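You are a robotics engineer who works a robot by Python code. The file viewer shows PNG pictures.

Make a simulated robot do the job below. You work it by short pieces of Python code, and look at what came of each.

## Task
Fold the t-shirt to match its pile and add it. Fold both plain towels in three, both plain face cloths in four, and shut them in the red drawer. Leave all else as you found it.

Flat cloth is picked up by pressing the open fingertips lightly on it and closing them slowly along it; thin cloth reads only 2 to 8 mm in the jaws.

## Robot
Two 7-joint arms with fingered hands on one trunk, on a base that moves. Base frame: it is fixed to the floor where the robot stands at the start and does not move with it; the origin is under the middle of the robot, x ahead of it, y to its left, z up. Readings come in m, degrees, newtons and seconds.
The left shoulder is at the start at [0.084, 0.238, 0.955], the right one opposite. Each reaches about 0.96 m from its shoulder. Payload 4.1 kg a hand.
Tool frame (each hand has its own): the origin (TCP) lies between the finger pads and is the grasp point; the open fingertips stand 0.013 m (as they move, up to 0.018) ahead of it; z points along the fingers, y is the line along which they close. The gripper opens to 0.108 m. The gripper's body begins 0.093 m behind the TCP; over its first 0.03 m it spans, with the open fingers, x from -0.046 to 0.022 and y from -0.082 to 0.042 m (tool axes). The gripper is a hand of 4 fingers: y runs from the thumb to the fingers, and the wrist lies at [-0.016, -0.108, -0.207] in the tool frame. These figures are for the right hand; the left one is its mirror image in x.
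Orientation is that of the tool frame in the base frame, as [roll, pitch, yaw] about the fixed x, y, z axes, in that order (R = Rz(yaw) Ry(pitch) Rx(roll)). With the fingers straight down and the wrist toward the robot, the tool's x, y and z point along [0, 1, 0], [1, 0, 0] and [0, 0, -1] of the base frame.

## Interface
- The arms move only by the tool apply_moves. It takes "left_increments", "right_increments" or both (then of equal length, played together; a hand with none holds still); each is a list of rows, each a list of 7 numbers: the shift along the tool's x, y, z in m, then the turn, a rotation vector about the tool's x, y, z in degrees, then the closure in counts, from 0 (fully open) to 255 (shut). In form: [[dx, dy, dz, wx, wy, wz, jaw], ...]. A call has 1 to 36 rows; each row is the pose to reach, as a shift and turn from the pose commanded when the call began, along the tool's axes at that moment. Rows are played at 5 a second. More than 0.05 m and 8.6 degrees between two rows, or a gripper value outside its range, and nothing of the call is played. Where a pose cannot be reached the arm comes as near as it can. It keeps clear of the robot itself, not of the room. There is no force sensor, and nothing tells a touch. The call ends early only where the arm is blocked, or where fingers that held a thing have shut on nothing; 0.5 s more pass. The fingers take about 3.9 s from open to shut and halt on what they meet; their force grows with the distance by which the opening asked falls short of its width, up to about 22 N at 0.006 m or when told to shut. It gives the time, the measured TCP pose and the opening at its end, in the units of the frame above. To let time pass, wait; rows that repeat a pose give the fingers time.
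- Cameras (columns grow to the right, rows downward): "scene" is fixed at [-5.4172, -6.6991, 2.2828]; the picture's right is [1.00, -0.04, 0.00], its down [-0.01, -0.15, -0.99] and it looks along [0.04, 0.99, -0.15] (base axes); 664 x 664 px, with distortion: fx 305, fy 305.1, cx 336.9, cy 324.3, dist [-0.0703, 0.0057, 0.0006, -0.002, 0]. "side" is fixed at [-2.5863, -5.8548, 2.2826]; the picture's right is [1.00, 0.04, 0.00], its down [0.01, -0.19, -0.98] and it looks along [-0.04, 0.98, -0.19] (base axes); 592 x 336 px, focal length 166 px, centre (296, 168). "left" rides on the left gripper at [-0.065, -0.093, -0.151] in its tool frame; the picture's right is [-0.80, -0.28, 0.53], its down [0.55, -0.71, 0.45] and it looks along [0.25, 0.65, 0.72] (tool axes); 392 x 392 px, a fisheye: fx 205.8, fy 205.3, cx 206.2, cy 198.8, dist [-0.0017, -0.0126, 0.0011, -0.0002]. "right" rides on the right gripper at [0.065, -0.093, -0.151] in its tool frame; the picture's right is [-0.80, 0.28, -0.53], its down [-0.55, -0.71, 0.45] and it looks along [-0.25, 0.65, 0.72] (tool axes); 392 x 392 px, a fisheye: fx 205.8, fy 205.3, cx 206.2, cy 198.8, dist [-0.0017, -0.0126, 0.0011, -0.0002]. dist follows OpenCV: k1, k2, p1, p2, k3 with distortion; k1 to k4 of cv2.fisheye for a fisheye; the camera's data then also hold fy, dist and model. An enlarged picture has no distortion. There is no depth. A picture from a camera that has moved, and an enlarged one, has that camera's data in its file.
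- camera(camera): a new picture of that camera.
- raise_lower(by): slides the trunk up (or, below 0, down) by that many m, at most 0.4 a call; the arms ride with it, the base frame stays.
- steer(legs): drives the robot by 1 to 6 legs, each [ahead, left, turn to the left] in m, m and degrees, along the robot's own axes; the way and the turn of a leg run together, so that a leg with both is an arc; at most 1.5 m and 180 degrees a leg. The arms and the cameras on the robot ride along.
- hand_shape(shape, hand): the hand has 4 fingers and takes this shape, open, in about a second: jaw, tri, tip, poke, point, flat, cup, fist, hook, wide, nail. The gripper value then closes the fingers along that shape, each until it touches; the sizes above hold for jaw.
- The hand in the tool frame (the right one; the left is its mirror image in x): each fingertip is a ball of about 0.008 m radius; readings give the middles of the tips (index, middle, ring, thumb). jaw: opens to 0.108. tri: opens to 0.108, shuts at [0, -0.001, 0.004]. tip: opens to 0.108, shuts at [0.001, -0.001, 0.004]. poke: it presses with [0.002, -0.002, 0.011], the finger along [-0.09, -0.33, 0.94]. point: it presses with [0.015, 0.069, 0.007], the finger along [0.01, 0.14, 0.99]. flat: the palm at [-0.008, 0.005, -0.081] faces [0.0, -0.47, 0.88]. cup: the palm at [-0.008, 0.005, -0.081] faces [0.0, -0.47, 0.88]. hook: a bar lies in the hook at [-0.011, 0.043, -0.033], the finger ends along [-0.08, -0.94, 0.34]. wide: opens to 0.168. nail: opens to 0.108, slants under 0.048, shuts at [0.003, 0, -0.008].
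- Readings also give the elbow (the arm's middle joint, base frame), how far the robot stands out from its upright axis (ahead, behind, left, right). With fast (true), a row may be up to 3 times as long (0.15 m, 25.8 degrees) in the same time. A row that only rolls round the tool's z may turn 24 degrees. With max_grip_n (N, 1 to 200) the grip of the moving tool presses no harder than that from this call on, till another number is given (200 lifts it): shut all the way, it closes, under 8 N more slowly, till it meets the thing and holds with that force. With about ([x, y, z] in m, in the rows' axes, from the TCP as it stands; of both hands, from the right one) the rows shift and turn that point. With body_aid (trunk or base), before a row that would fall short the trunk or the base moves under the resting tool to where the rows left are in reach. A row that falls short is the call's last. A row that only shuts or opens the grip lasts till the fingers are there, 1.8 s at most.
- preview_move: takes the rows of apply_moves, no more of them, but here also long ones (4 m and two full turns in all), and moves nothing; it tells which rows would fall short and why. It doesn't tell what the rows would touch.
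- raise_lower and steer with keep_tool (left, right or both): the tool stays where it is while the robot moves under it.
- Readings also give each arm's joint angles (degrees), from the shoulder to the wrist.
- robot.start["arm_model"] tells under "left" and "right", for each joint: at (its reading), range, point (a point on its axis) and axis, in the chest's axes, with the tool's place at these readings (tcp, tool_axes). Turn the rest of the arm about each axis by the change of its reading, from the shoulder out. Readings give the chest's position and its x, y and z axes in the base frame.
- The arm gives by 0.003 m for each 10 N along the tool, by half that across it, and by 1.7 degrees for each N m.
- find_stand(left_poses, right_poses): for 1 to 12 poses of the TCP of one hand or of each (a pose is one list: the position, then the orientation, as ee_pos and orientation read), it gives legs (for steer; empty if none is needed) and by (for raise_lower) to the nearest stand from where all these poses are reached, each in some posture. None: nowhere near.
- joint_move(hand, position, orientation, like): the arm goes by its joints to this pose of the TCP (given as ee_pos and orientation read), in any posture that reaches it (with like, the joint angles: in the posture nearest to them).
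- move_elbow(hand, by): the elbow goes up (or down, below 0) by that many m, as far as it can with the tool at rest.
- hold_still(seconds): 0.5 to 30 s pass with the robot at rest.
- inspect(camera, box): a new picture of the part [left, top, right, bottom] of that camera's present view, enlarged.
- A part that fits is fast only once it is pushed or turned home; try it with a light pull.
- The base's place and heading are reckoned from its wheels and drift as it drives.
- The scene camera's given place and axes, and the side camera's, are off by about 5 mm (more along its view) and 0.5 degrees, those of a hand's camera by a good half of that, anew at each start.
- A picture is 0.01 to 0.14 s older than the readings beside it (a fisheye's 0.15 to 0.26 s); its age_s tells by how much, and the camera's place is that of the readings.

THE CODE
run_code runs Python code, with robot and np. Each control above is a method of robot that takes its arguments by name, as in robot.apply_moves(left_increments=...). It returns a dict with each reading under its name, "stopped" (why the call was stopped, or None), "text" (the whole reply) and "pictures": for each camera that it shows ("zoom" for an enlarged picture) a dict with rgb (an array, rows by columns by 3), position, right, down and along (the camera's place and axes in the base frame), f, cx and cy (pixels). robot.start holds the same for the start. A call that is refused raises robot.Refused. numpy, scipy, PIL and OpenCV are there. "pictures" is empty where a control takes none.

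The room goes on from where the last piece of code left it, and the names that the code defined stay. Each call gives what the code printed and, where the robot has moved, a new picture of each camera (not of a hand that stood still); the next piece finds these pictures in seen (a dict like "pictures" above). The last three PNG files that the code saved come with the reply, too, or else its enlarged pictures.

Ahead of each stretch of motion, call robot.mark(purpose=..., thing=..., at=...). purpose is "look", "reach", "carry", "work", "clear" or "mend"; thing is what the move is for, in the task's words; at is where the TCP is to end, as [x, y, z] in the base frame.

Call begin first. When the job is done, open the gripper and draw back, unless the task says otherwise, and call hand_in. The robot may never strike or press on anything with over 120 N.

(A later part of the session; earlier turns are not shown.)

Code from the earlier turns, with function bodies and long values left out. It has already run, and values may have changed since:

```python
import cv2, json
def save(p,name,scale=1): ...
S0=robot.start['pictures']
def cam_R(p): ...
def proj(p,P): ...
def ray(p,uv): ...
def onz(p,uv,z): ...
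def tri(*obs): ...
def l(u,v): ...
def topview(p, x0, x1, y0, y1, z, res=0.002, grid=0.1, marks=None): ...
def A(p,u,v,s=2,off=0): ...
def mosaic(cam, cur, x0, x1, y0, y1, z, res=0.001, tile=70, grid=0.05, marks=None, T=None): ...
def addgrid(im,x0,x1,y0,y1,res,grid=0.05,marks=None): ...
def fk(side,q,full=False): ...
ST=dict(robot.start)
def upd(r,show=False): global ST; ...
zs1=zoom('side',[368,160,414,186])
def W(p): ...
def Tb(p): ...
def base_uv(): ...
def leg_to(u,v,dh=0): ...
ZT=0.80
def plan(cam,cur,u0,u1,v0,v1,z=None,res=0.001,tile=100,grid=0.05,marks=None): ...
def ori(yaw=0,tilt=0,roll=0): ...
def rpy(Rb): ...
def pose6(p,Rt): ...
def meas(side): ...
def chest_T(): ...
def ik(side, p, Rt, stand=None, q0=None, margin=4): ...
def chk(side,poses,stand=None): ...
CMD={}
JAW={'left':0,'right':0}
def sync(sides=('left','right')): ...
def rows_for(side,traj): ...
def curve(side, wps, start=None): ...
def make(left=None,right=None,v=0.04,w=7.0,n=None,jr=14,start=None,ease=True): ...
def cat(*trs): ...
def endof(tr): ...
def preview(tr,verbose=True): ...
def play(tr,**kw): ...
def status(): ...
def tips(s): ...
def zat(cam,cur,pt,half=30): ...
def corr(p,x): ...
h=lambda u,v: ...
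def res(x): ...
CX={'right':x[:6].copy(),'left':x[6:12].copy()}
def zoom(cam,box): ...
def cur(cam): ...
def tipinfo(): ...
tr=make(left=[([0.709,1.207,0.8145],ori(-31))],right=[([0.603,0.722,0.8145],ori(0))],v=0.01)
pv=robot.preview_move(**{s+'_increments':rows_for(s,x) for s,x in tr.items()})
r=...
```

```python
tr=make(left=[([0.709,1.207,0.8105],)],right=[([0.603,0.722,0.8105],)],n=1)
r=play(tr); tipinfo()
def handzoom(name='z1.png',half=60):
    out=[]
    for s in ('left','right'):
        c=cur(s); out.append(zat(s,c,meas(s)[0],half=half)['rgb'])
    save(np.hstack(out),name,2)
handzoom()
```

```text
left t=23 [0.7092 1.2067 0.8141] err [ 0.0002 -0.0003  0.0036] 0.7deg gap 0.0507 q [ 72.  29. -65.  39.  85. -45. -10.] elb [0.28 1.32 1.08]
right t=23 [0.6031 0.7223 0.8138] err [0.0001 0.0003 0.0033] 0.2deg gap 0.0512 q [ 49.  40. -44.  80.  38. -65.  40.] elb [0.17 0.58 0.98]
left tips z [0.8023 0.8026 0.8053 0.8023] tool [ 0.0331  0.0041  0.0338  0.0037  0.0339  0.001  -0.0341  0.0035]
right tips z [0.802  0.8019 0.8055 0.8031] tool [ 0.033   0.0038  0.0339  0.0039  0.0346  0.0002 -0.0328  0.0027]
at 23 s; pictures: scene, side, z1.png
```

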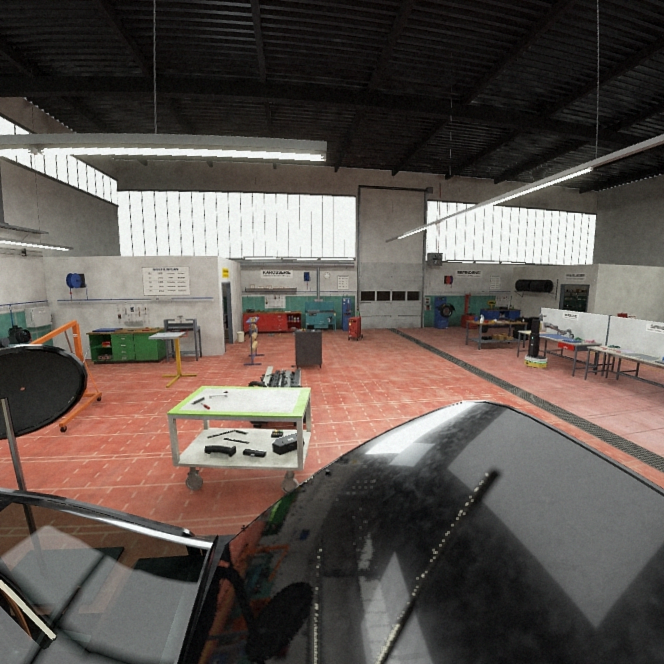

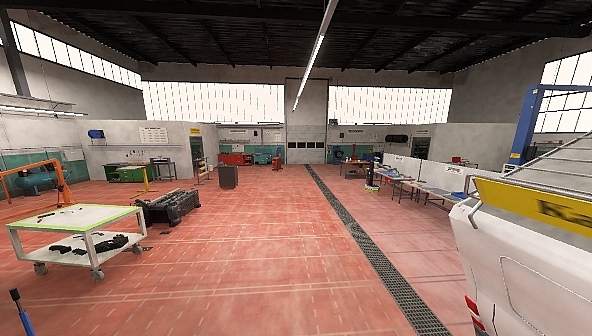

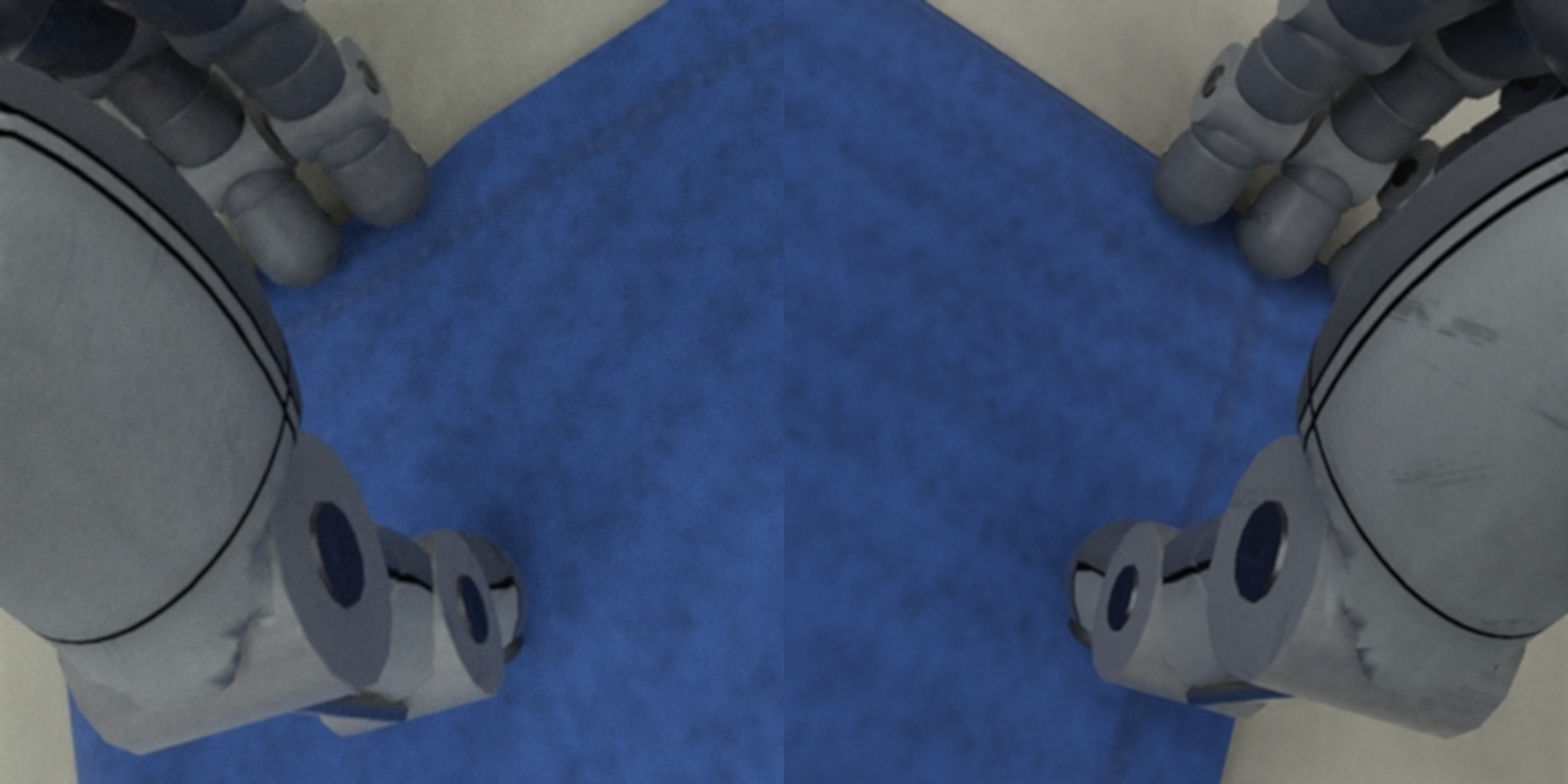

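```python
ZC=0.8140  # TCP height at which the tips touch one thin layer
def pinch(sides,z,shift=-1.0,n=10,hold=2):
    wp={}
    for s in sides:
        p,Rt=CMD[s]; g=0.108*(1-JAW[s]/255); sh=shift[s] if isinstance(shift,dict) else shift
        q=p+Rt[:,1]*sh*(g-0.004)/2; q[2]=z[s] if isinstance(z,dict) else z
        wp[s]=[(q,Rt,255)]
    tr=make(**wp,n=n,ease=False)
    return {s:x+[x[-1]]*hold for s,x in tr.items()}
r=play(pinch(('left','right'),0.812)); tipinfo(); handzoom()
```

```text
left t=26 [0.6878 1.2188 0.8145] err [-0.0011 -0.0002  0.0025] 0.5deg gap 0.0065 q [ 69.  37. -66.  53.  80. -45.  -0.] elb [0.27 1.37 1.08]
right t=26 [0.579  0.7223 0.8139] err [-0.0006  0.0003  0.0019] 0.2deg gap 0.0047 q [ 46.  42. -43.  87.  36. -67.  43.] elb [0.16 0.57 0.98]
left tips z [0.8035 0.8041 0.8065 0.8071] tool [ 0.0119  0.0031  0.0077  0.0024  0.0058 -0.0001 -0.0011 -0.0006]
right tips z [0.8021 0.8025 0.8062 0.8069] tool [ 0.0113  0.0039  0.0073  0.0034  0.0064 -0.0004  0.0022 -0.001 ]
at 26 s; pictures: scene, right, left, side, z1.png
```

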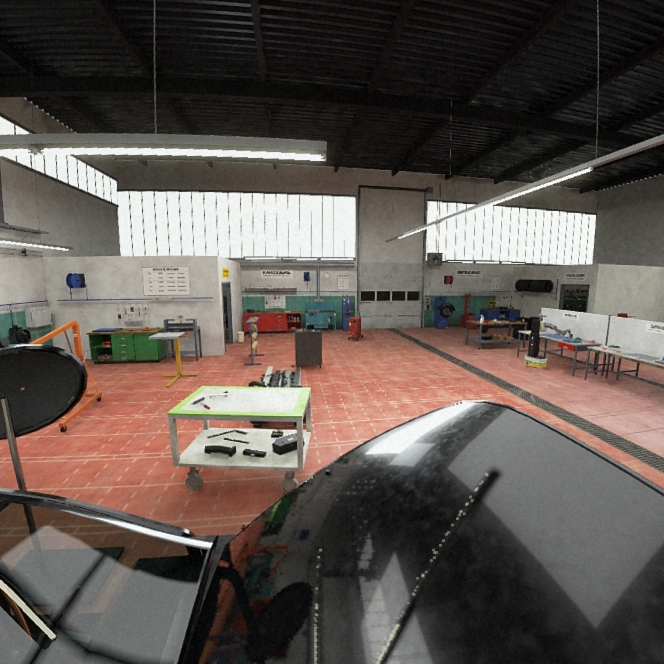

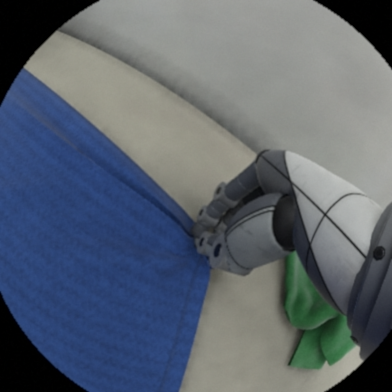

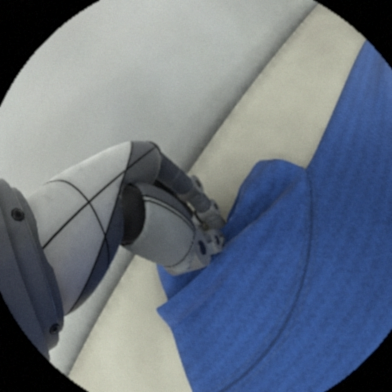

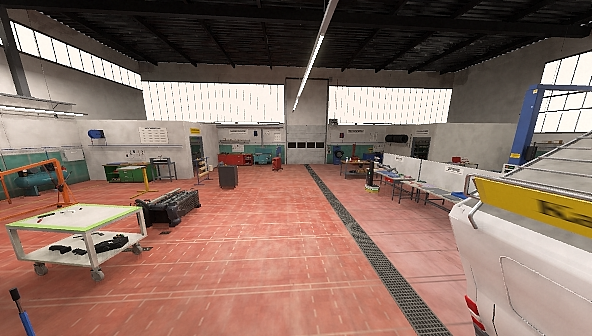

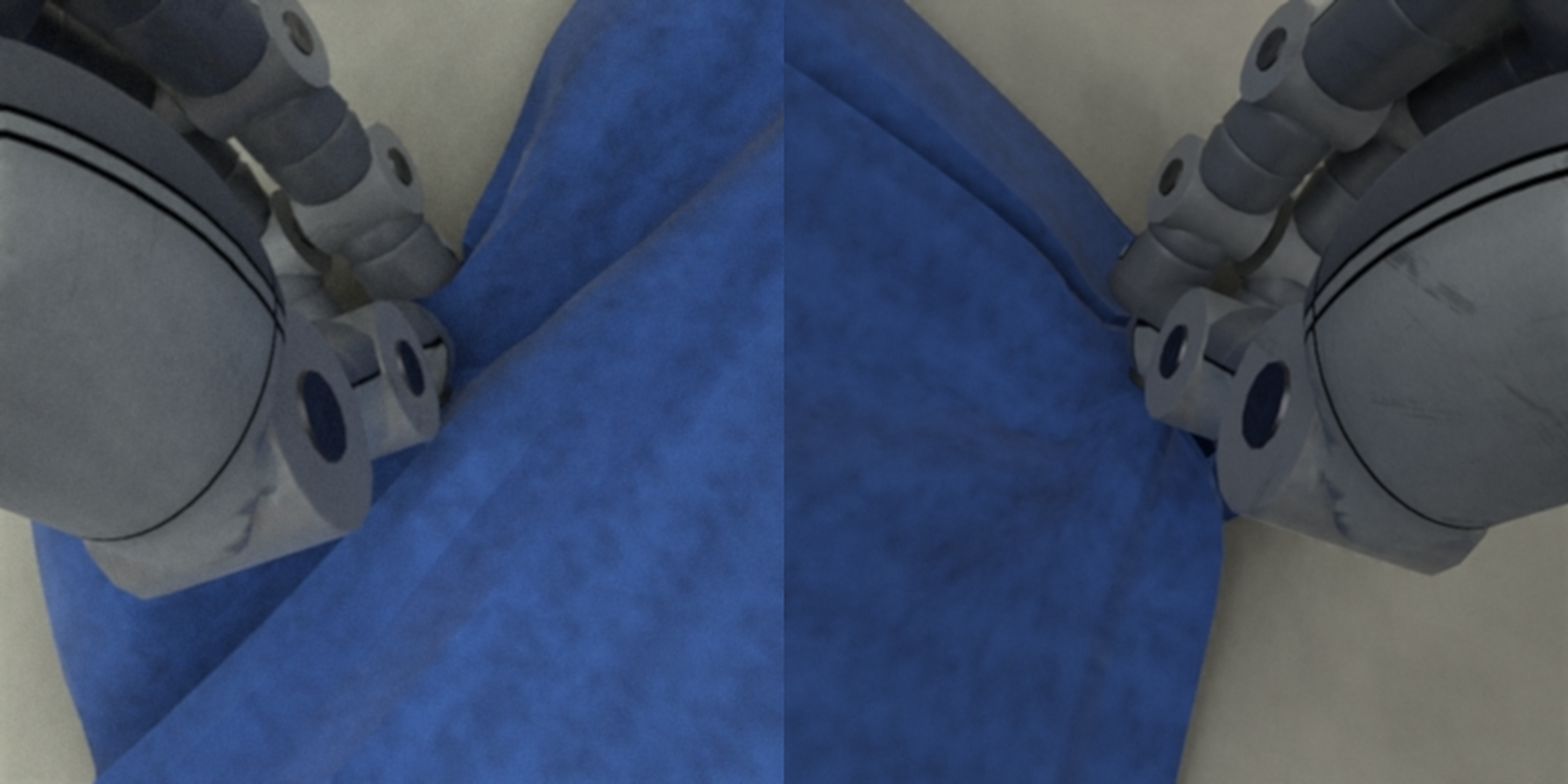

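```python
print(ST['left_fingertips'],ST['right_fingertips'])
robot.mark(purpose='work',thing='t-shirt',at=[float(x) for x in W([0.42,0.722,0.83])])
tr=make(left=[([0.683,1.217,0.84],),([0.665,1.21,0.885],ori(-25,5))],right=[([0.579,0.722,0.83],),([0.572,0.722,0.86],ori(0,5))],v=0.02)
r=play(tr); print(ST['left_fingertips'],ST['right_fingertips']); handzoom(half=90)
```

```text
[[-0.0094, 0.0119, 0.0031], [0.0096, 0.0077, 0.0024], [0.0269, 0.0058, -0.0001], [-0.0023, -0.0011, -0.0006]] [[0.0087, 0.0113, 0.0039], [-0.0094, 0.0073, 0.0034], [-0.0269, 0.0064, -0.0004], [0.0027, 0.0022, -0.001]]
left t=28 [0.6631 1.2097 0.8849] err [-0.0019 -0.0003 -0.0001] 0.4deg gap 0.0036 q [ 68.  47. -67.  76.  65. -45.  26.] elb [0.25 1.44 1.1 ]
right t=28 [0.5722 0.7224 0.8596] err [ 0.0002  0.0004 -0.0004] 0.3deg gap 0.0005 q [ 45.  45. -40.  95.  34. -69.  46.] elb [0.15 0.55 0.98]
[[-0.0093, 0.0118, 0.0053], [0.0088, 0.0079, 0.0025], [0.0275, 0.0037, -0.0008], [-0.0026, -0.0011, 0.0004]] [[0.0106, 0.0096, 0.004], [-0.0106, 0.0038, 0.0011], [-0.0263, 0.0034, -0.0007], [0.0025, 0.0029, -0.0012]]
at 28 s; pictures: scene, right, left, side, z1.png
```

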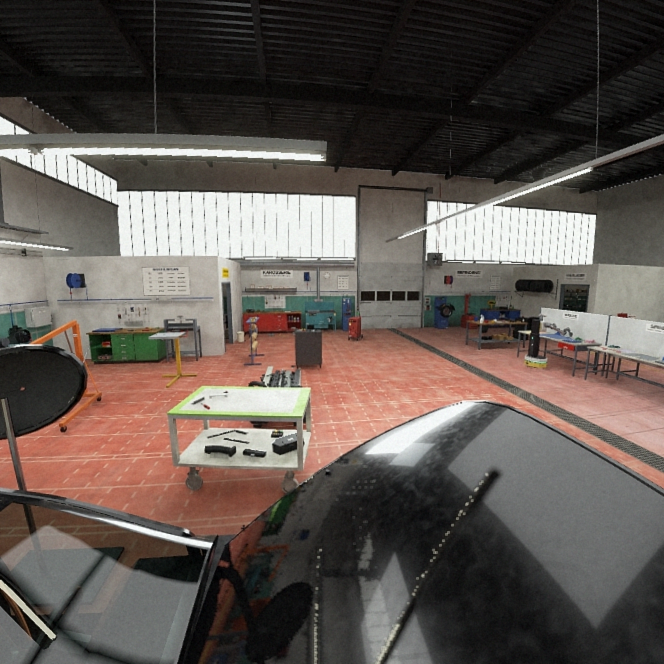

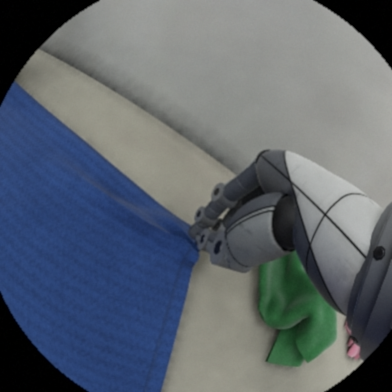

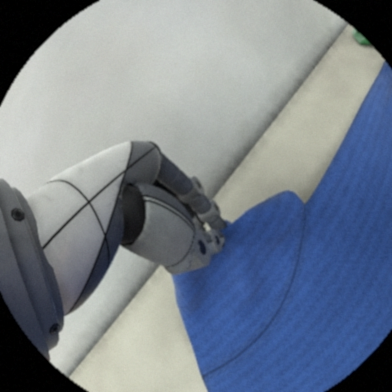

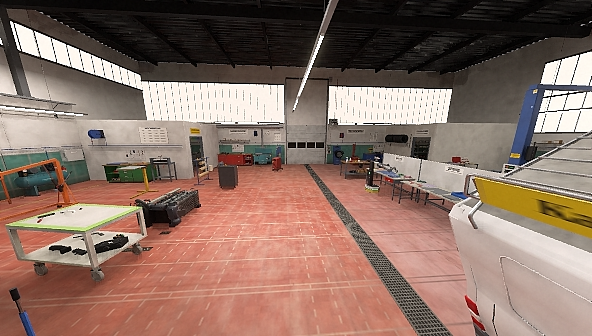

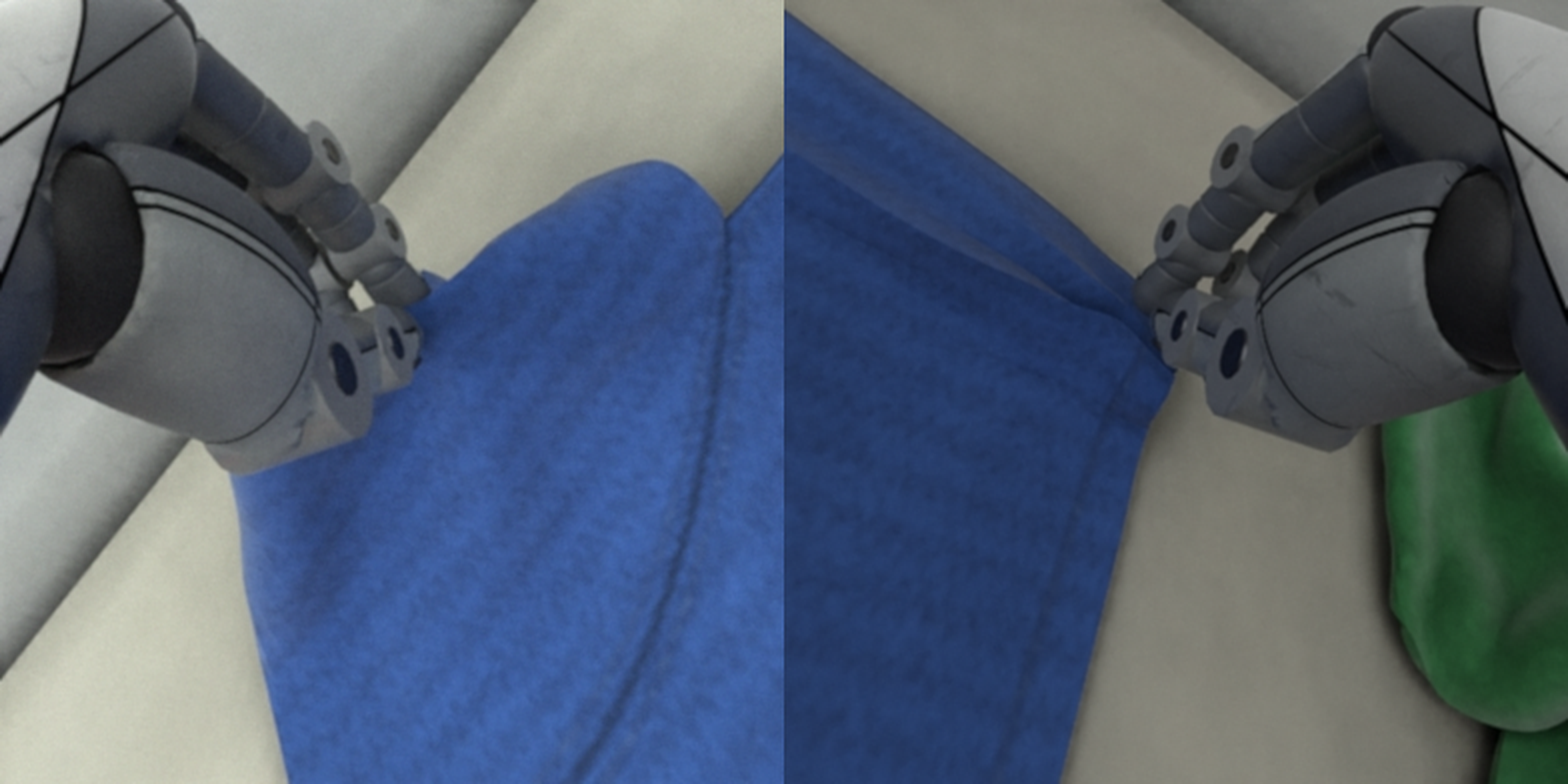

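```python
def far(name='z2.png',pt=None,hs=16,hc=28):
    pt=(meas('left')[0]+meas('right')[0])/2 if pt is None else np.array(pt)
    u,v=proj(S0['side'],W(pt))[0]; a=zoom('side',[u-hs,v-hs*0.57,u+hs,v+hs*0.57])
    u,v=proj(S0['scene'],W(pt))[0]; b=zoom('scene',[u-hc,v-hc,u+hc,v+hc])
    A_=cv2.resize(a['rgb'],(1170,664),interpolation=cv2.INTER_CUBIC)
    save(np.hstack([A_,b['rgb']]),name); return a,b
far();
save(np.hstack([plan('left',cur('left'),0.35,0.82,0.9,1.5,z=0.803,res=0.0008),plan('right',cur('right'),0.35,0.82,0.6,1.2,z=0.803,res=0.0008)]),'z1.png')
```

```text
at 29 s; pictures: z2.png, z1.png
```

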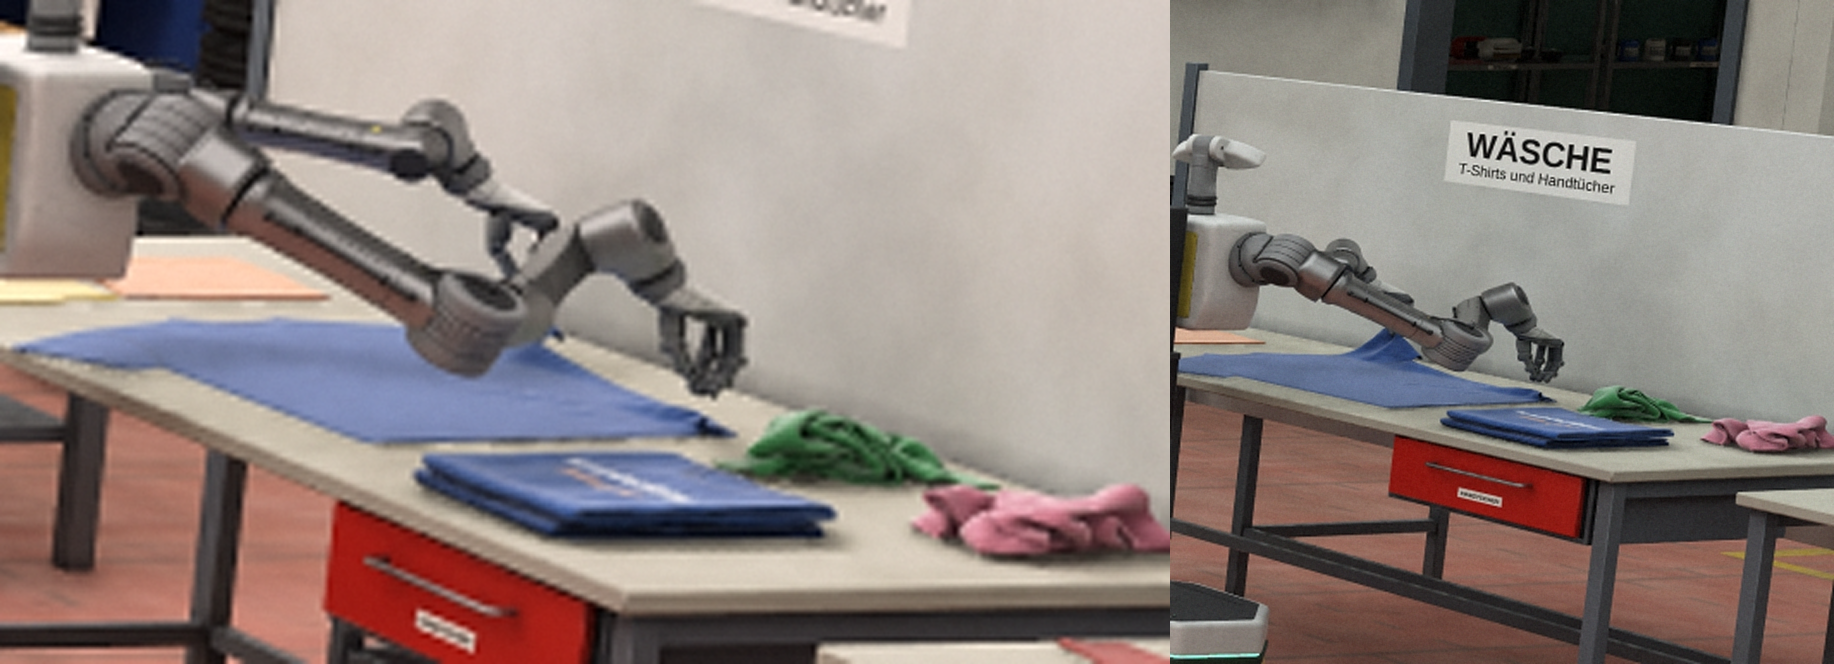

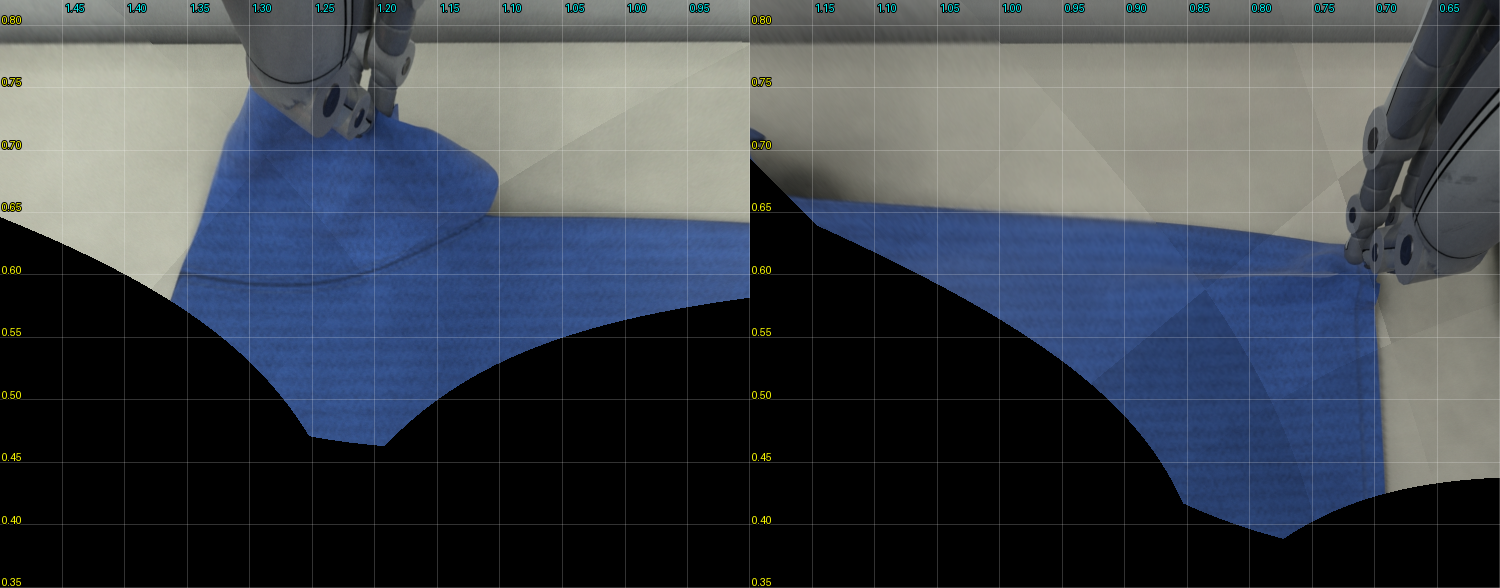

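```python
robot.mark(purpose='mend',thing='t-shirt',at=[float(x) for x in W([0.595,0.725,0.813])])
tr=make(right=[([0.59,0.735,0.85],ori(0,1),125)],jr=16)
r=play(tr); print(ST['right_fingertips'])
c=cur('right')
save(np.hstack([cv2.resize(zat('right',c,[0.6,0.73,0.805],half=60)['rgb'],(750,750),interpolation=cv2.INTER_CUBIC),plan('right',c,0.45,0.75,0.62,0.92,z=0.805,res=0.0004)[:750]]),'z1.png')
```

```text
left t=31 [0.6631 1.2097 0.885 ] err [-0.0019 -0.0003  0.    ] 0.3deg gap 0.0036 q [ 68.  47. -67.  76.  65. -45.  26.] elb [0.25 1.44 1.1 ]
right t=31 [0.5902 0.7358 0.85  ] err [0.0002 0.0008 0.    ] 0.1deg gap 0.0533 q [ 49.  42. -42.  88.  37. -70.  43.] elb [0.17 0.57 0.99]
[[0.008, 0.0352, 0.0034], [-0.01, 0.0357, 0.0041], [-0.0282, 0.0361, -0.0002], [-0.0034, -0.0353, 0.003]]
at 31 s; pictures: scene, right, side, z1.png
```

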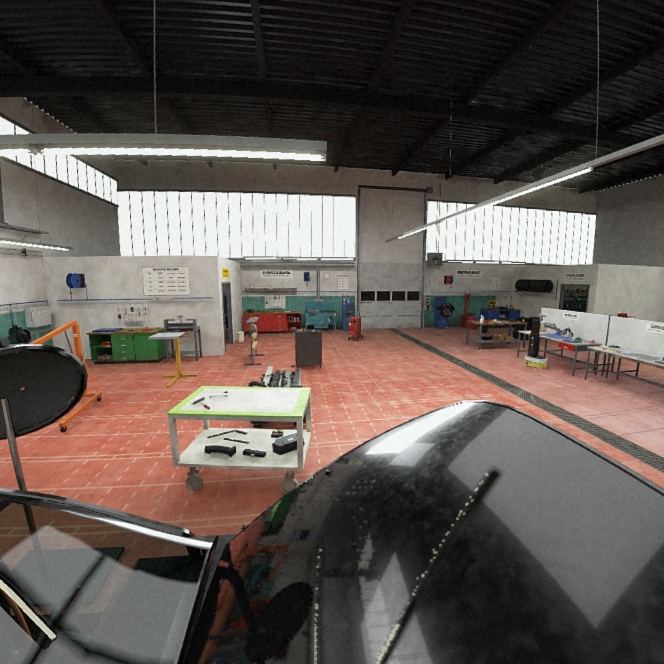

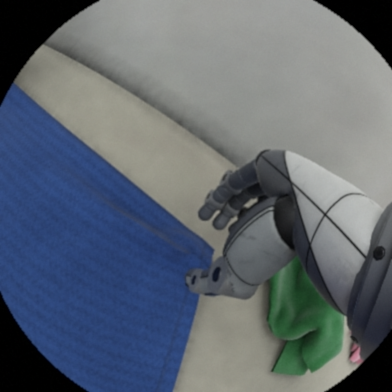

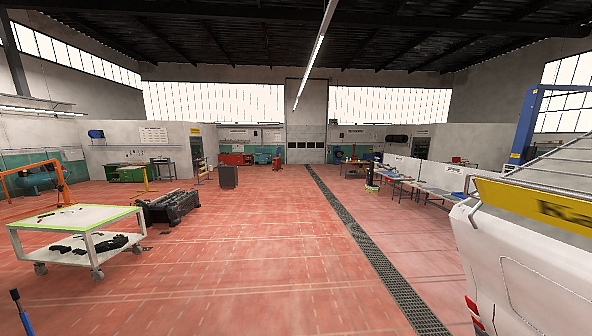

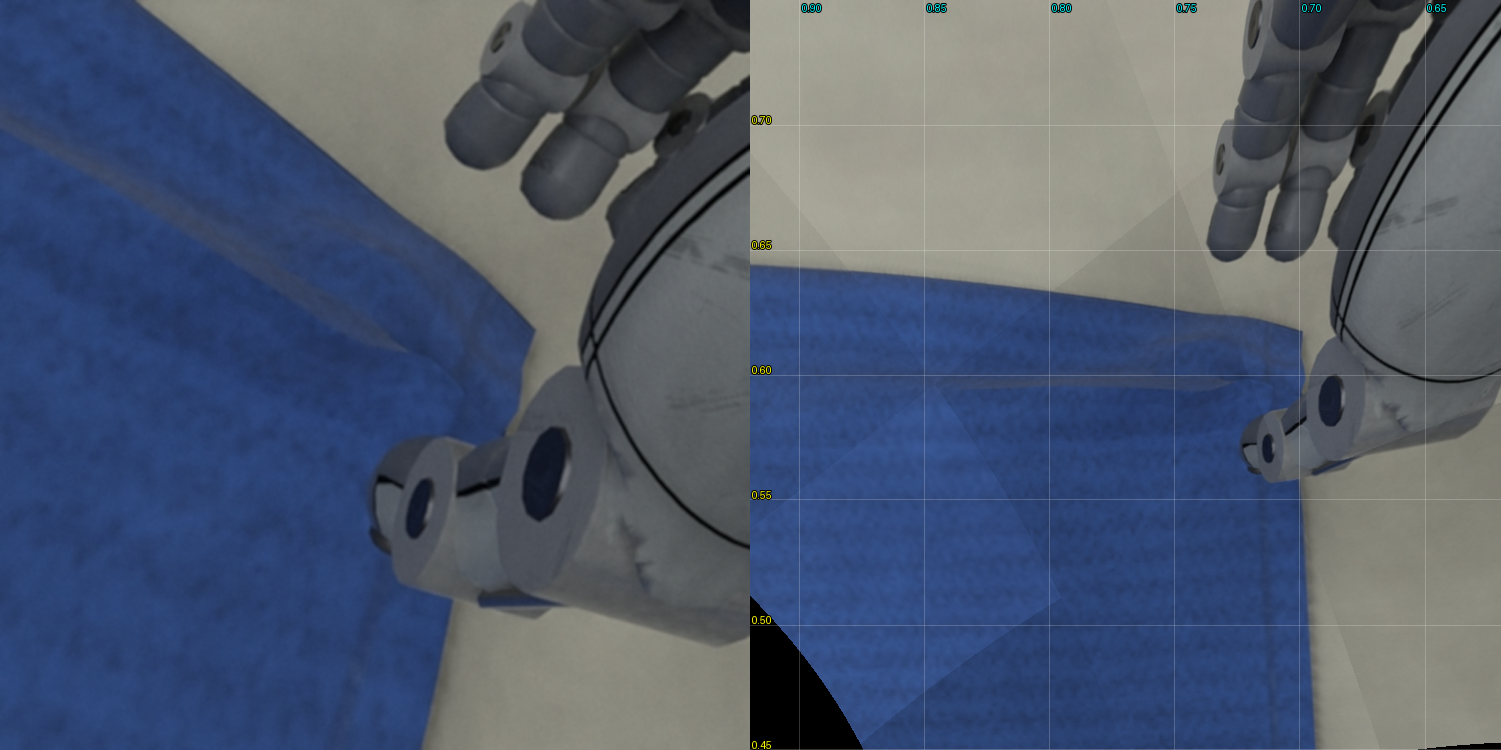

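```python
def pinch_rows(p,yaw,j0,j1,n,shift=0.0,bias=0.0012,tilt0=0,roll=0,z=None,jref=None):
    out=[]; jref=j0 if jref is None else jref
    g0=0.108*(1-jref/255); d=ori(yaw)[:,1]
    for j in np.linspace(j0,j1,n+1)[1:]:
        g=0.108*(1-j/255); t=np.degrees(np.arctan(bias/(g+0.016)))
        out.append((np.array(p)+d*shift*(g0-g)/2,ori(yaw,tilt0+t,roll),j))
    return out
p0=[0.587,0.727,0.8115]
tr=cat(make(right=[([0.587,0.727,0.825],ori(0,1.2)),(p0,)],v=0.015),{'right':pinch_rows(p0,0,125,205,10,shift=-0.2,bias=0.0015)})
r=play(tr); tipinfo(); print(ST['right_fingertips'])
c=cur('right'); save(zat('right',c,meas('right')[0],half=45),'z1.png',2)
```

```text
left t=34 [0.6631 1.2098 0.8853] err [-0.0019 -0.0002  0.0003] 0.3deg gap 0.0036 q [ 68.  47. -67.  76.  65. -45.  26.] elb [0.25 1.44 1.1 ]
right t=34 [0.5836 0.7274 0.8121] err [-0.      0.0004  0.0006] 0.2deg gap 0.0169 q [ 45.  41. -42.  87.  33. -66.  44.] elb [0.15 0.57 0.97]
left tips z [0.8731 0.8755 0.8783 0.8768] tool [ 0.0118  0.0053  0.0079  0.0025  0.0037 -0.0008 -0.0011  0.0004]
right tips z [0.8018 0.8019 0.8053 0.8049] tool [ 0.0134  0.0028  0.0151  0.0028  0.013  -0.0006 -0.005  -0.001 ]
[[0.0077, 0.0134, 0.0028], [-0.0101, 0.0151, 0.0028], [-0.0265, 0.013, -0.0006], [0.0021, -0.005, -0.001]]
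at 35 s; pictures: scene, right, side, z1.png
```

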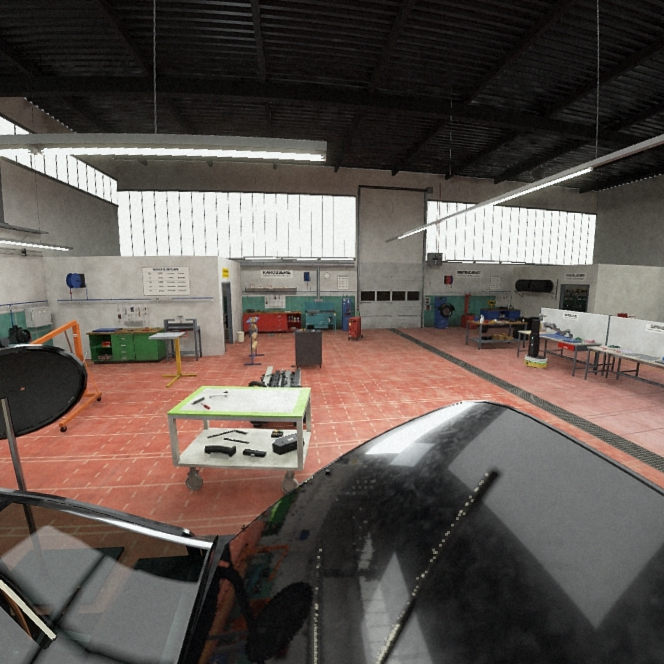

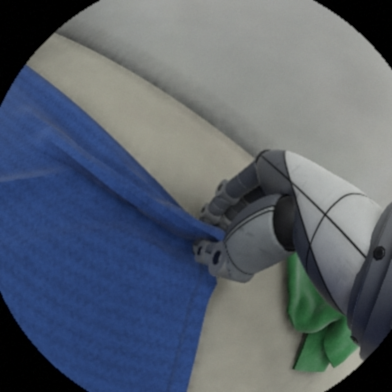

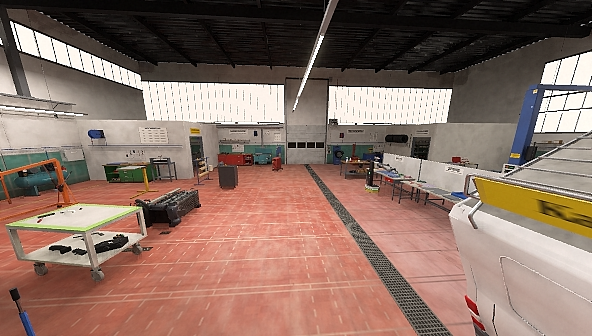

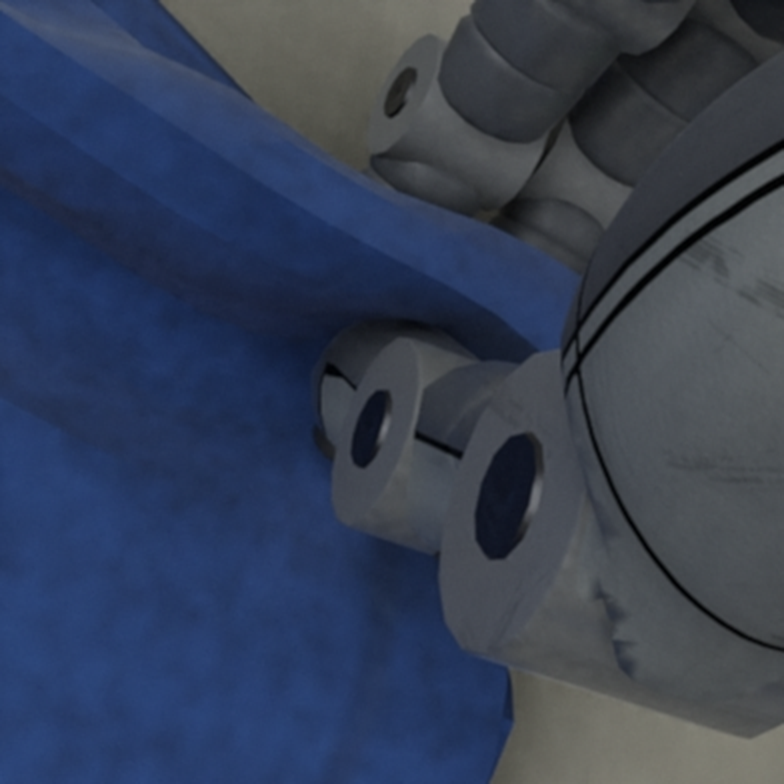

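```python
p1,R1=CMD['right']
tr={'right':[(p1,R1,j) for j in (220,235,250,255,255)]}
r=play(tr); print(ST['right_fingertips'])
robot.mark(purpose='work',thing='t-shirt',at=[float(x) for x in W([0.42,0.727,0.83])])
tr=make(right=[([0.581,0.727,0.83],),([0.565,0.727,0.86],ori(0,7))],v=0.02)
r=play(tr); print(ST['right_fingertips'])
far();
```

```text
left t=36 [0.6629 1.2098 0.8853] err [-0.0021 -0.0002  0.0003] 0.3deg gap 0.0036 q [ 68.  47. -67.  76.  65. -45.  26.] elb [0.25 1.44 1.1 ]
right t=36 [0.5835 0.7275 0.813 ] err [-0.0001  0.0005  0.0015] 0.2deg gap 0.0078 q [ 45.  41. -42.  87.  33. -66.  44.] elb [0.15 0.57 0.97]
[[0.0087, 0.0116, 0.004], [-0.0094, 0.0122, 0.0026], [-0.0275, 0.0077, -0.0001], [0.0023, -0.0049, 0.0005]]
left t=38 [0.6632 1.2098 0.8851] err [-0.0018 -0.0002  0.0001] 0.3deg gap 0.0036 q [ 68.  47. -67.  76.  65. -45.  26.] elb [0.25 1.44 1.1 ]
right t=38 [0.5646 0.7272 0.8605] err [-0.0004  0.0002  0.0005] 0.1deg gap 0.0039 q [ 43.  45. -40.  98.  31. -69.  48.] elb [0.14 0.55 0.98]
[[0.0087, 0.011, 0.0038], [-0.0086, 0.0128, 0.0044], [-0.0276, 0.0067, -0.0004], [0.0016, -0.0053, 0.0012]]
at 38 s; pictures: scene, right, side, z2.png
```

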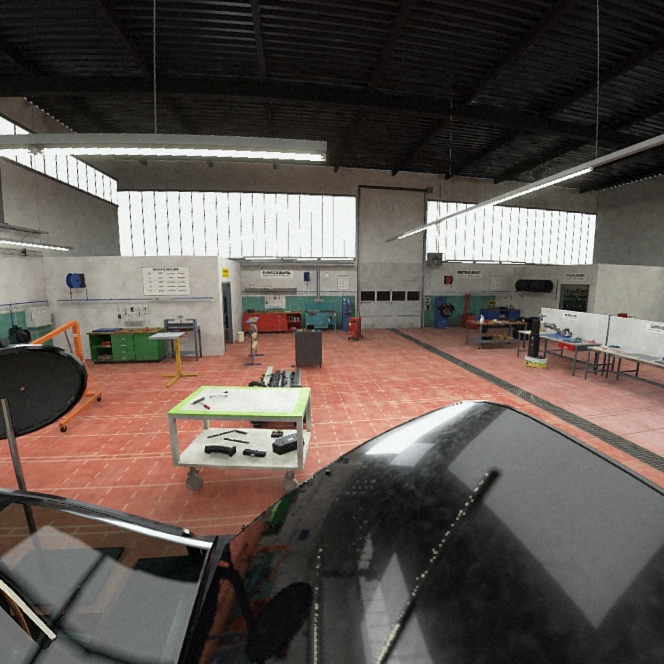

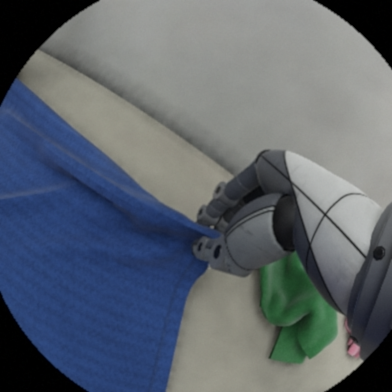

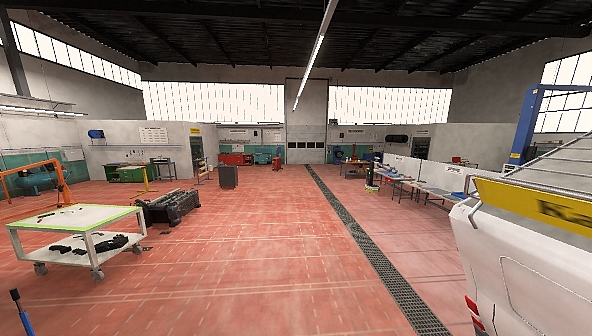

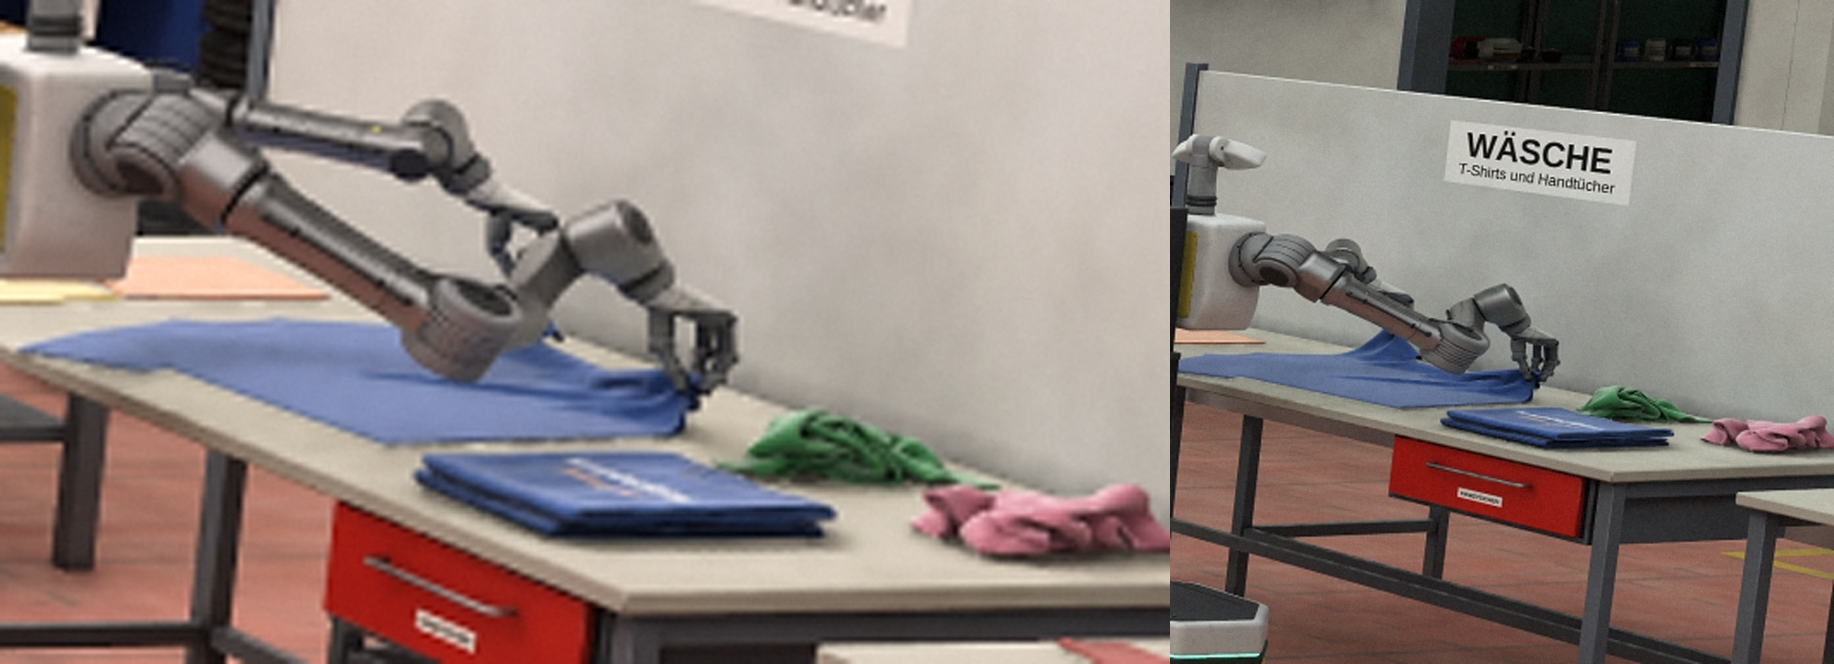

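```python
def sideplan(u0,u1,v0,v1,z=None,res=0.0015,cam='side',grid=0.05):
    z=ZT if z is None else z
    P=W(np.array([[u,v,z] for u in (u0,u1) for v in (v0,v1)])); q=proj(S0[cam],P)
    b=[np.floor(q[:,0].min())-1,np.floor(q[:,1].min())-1,np.ceil(q[:,0].max())+1,np.ceil(q[:,1].max())+1]
    zp=zoom(cam,b)
    if cam+'fix' in CX: zp=corr(zp,CX[cam+'fix'])
    xs=np.arange(u1,u0,-res); ys=np.arange(v1,v0,-res); X,Y=np.meshgrid(xs,ys,indexing='ij')
    uv=proj(zp,W(np.stack([X.ravel(),Y.ravel(),np.full(X.size,z)],1))).astype(np.float32)
    im=cv2.remap(zp['rgb'],uv[:,0].reshape(X.shape),uv[:,1].reshape(X.shape),cv2.INTER_CUBIC)
    return addgrid(im,u0,u1,v0,v1,res,grid)
def oldplan(zp,u0,u1,v0,v1,z,res=0.0015,grid=0.05):
    xs=np.arange(u1,u0,-res); ys=np.arange(v1,v0,-res); X,Y=np.meshgrid(xs,ys,indexing='ij')
    uv=proj(zp,W(np.stack([X.ravel(),Y.ravel(),np.full(X.size,z)],1))).astype(np.float32)
    return addgrid(cv2.remap(zp['rgb'],uv[:,0].reshape(X.shape),uv[:,1].reshape(X.shape),cv2.INTER_CUBIC),u0,u1,v0,v1,res,grid)
a=sideplan(-0.08,0.85,0.45,1.6,z=0.803); b=oldplan(zs1,-0.08,0.85,0.45,1.6,0.803)
save(np.hstack([b,a]),'z1.png')
save(np.hstack([plan('left',cur('left'),0.35,0.82,0.9,1.5,z=0.803,res=0.0008),plan('right',cur('right'),0.35,0.82,0.6,1.2,z=0.803,res=0.0008)]),'z2.png')
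```

```text
at 38 s; pictures: z1.png, z2.png
```

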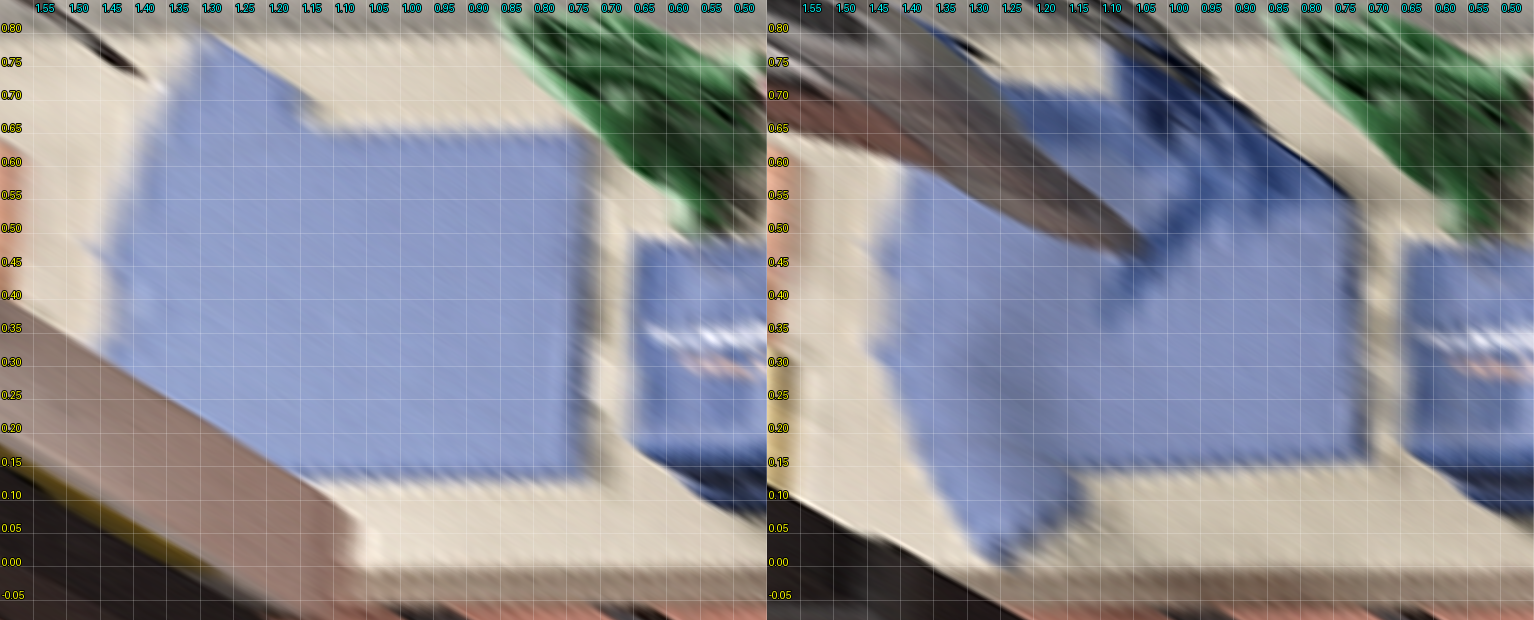

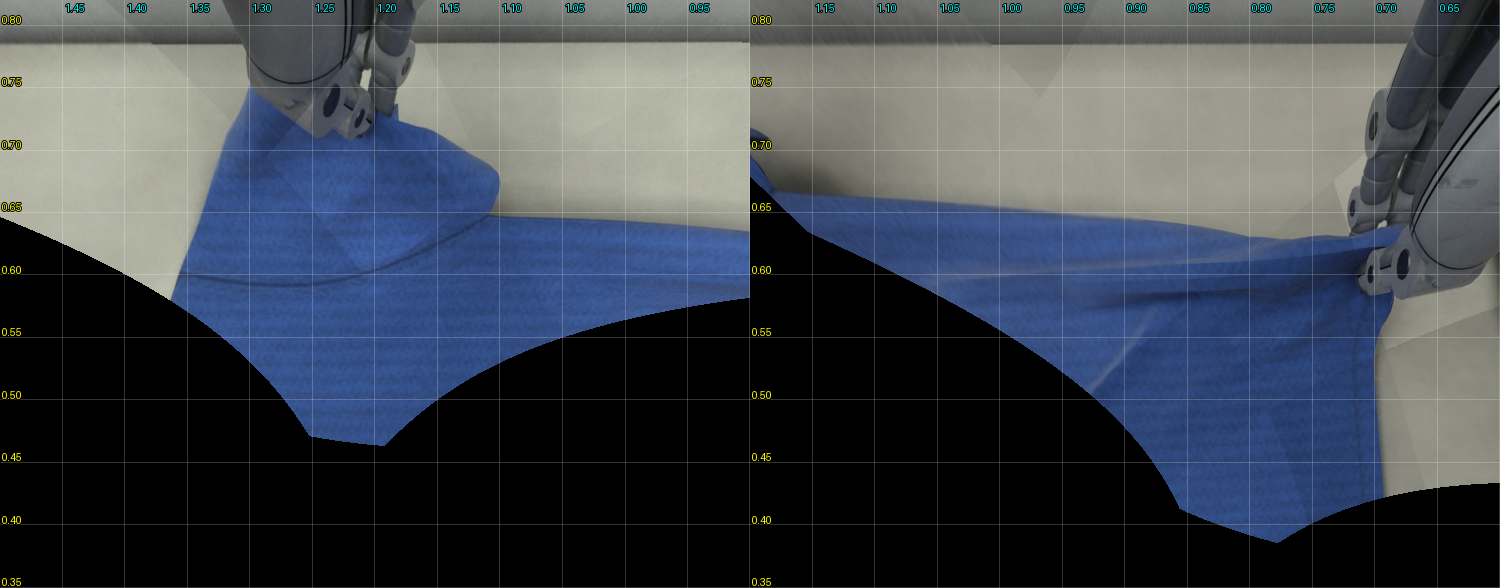

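```python
Lw=[([0.61,1.198,0.965],ori(-20,8)),([0.512,1.195,1.0],ori(-5,12)),([0.39,1.192,0.955],ori(8,18)),([0.325,1.19,0.875],ori(15,22)),([0.305,1.19,0.83],ori(15,22))]
Rw=[([0.555,0.725,0.862],ori(0,8)),([0.532,0.723,0.864],ori(0,10)),([0.505,0.722,0.855],ori(0,12)),([0.487,0.722,0.84],ori(0,14)),([0.478,0.722,0.83],ori(0,14))]
tr=make(left=Lw,right=Rw,v=0.028)
chk('left',Lw); chk('right',Rw[-1:])
pv=preview(tr)
if 'every row' in pv['text']:
    r=play(tr); far()
    save(np.hstack([plan('left',cur('left'),0.1,0.7,0.9,1.5,z=0.805,res=0.0008),plan('right',cur('right'),0.1,0.7,0.6,1.2,z=0.805,res=0.0008)]),'z1.png')
```

```text
left [0.61  1.198 0.965] err 0.000 0.0 [ 68.  55. -63.  95.  55. -55.  44.] elbow [ 0.39  0.47 -0.02]
   left [0.512 1.195 1.   ] err 0.000 0.0 [ 63.  61. -59. 121.  38. -75.  73.] elbow [ 0.36  0.51 -0.03]
   left [0.39  1.192 0.955] err 0.000 0.0 [  39.   45.  -47.  140.    8. -108.   75.] elbow [ 0.32  0.46 -0.19]
   left [0.325 1.19  0.875] err 0.000 0.0 [  24.   37.  -57.  140.  -20. -110.   75.] elbow [ 0.24  0.43 -0.28]
   left [0.305 1.19  0.83 ] err 0.000 0.0 [  19.   38.  -61.  137.  -26. -105.   79.] elbow [ 0.21  0.44 -0.29]
   right [0.478 0.722 0.83 ] err 0.000 0.0 [ 28.  50. -40. 114.  16. -65.  57.] elbow [ 0.25 -0.51 -0.21]
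21 rows; every row is in reach
left fingertips at the last pose, as now bent (base frame): [[0.83, 1.059, 0.83], [0.819, 1.074, 0.83], [0.808, 1.089, 0.831], [0.815, 1.06, 0.829]]
right fingertips at the last pose, as now bent (base frame): [[1.046, 0.627, 0.829], [1.047, 0.608, 0.828], [1.042, 0.59, 0.831], [1.031, 0.618, 0.827]]
left t=44 [0.3041 1.188  0.8302] err [-0.0009 -0.002   0.0002] 0.3deg gap 0.0 q [  28.   44.  -72.  139.  -21. -110.   91.] elb [0.09 1.48 0.9 ]
right t=44 [0.4781 0.7218 0.83  ] err [ 0.0001 -0.0002  0.    ] 0.2deg gap 0.0039 q [ 27.  49. -38. 114.  16. -66.  55.] elb [0.05 0.51 0.93]
at 44 s; pictures: scene, right, left, side, z2.png, z1.png
```

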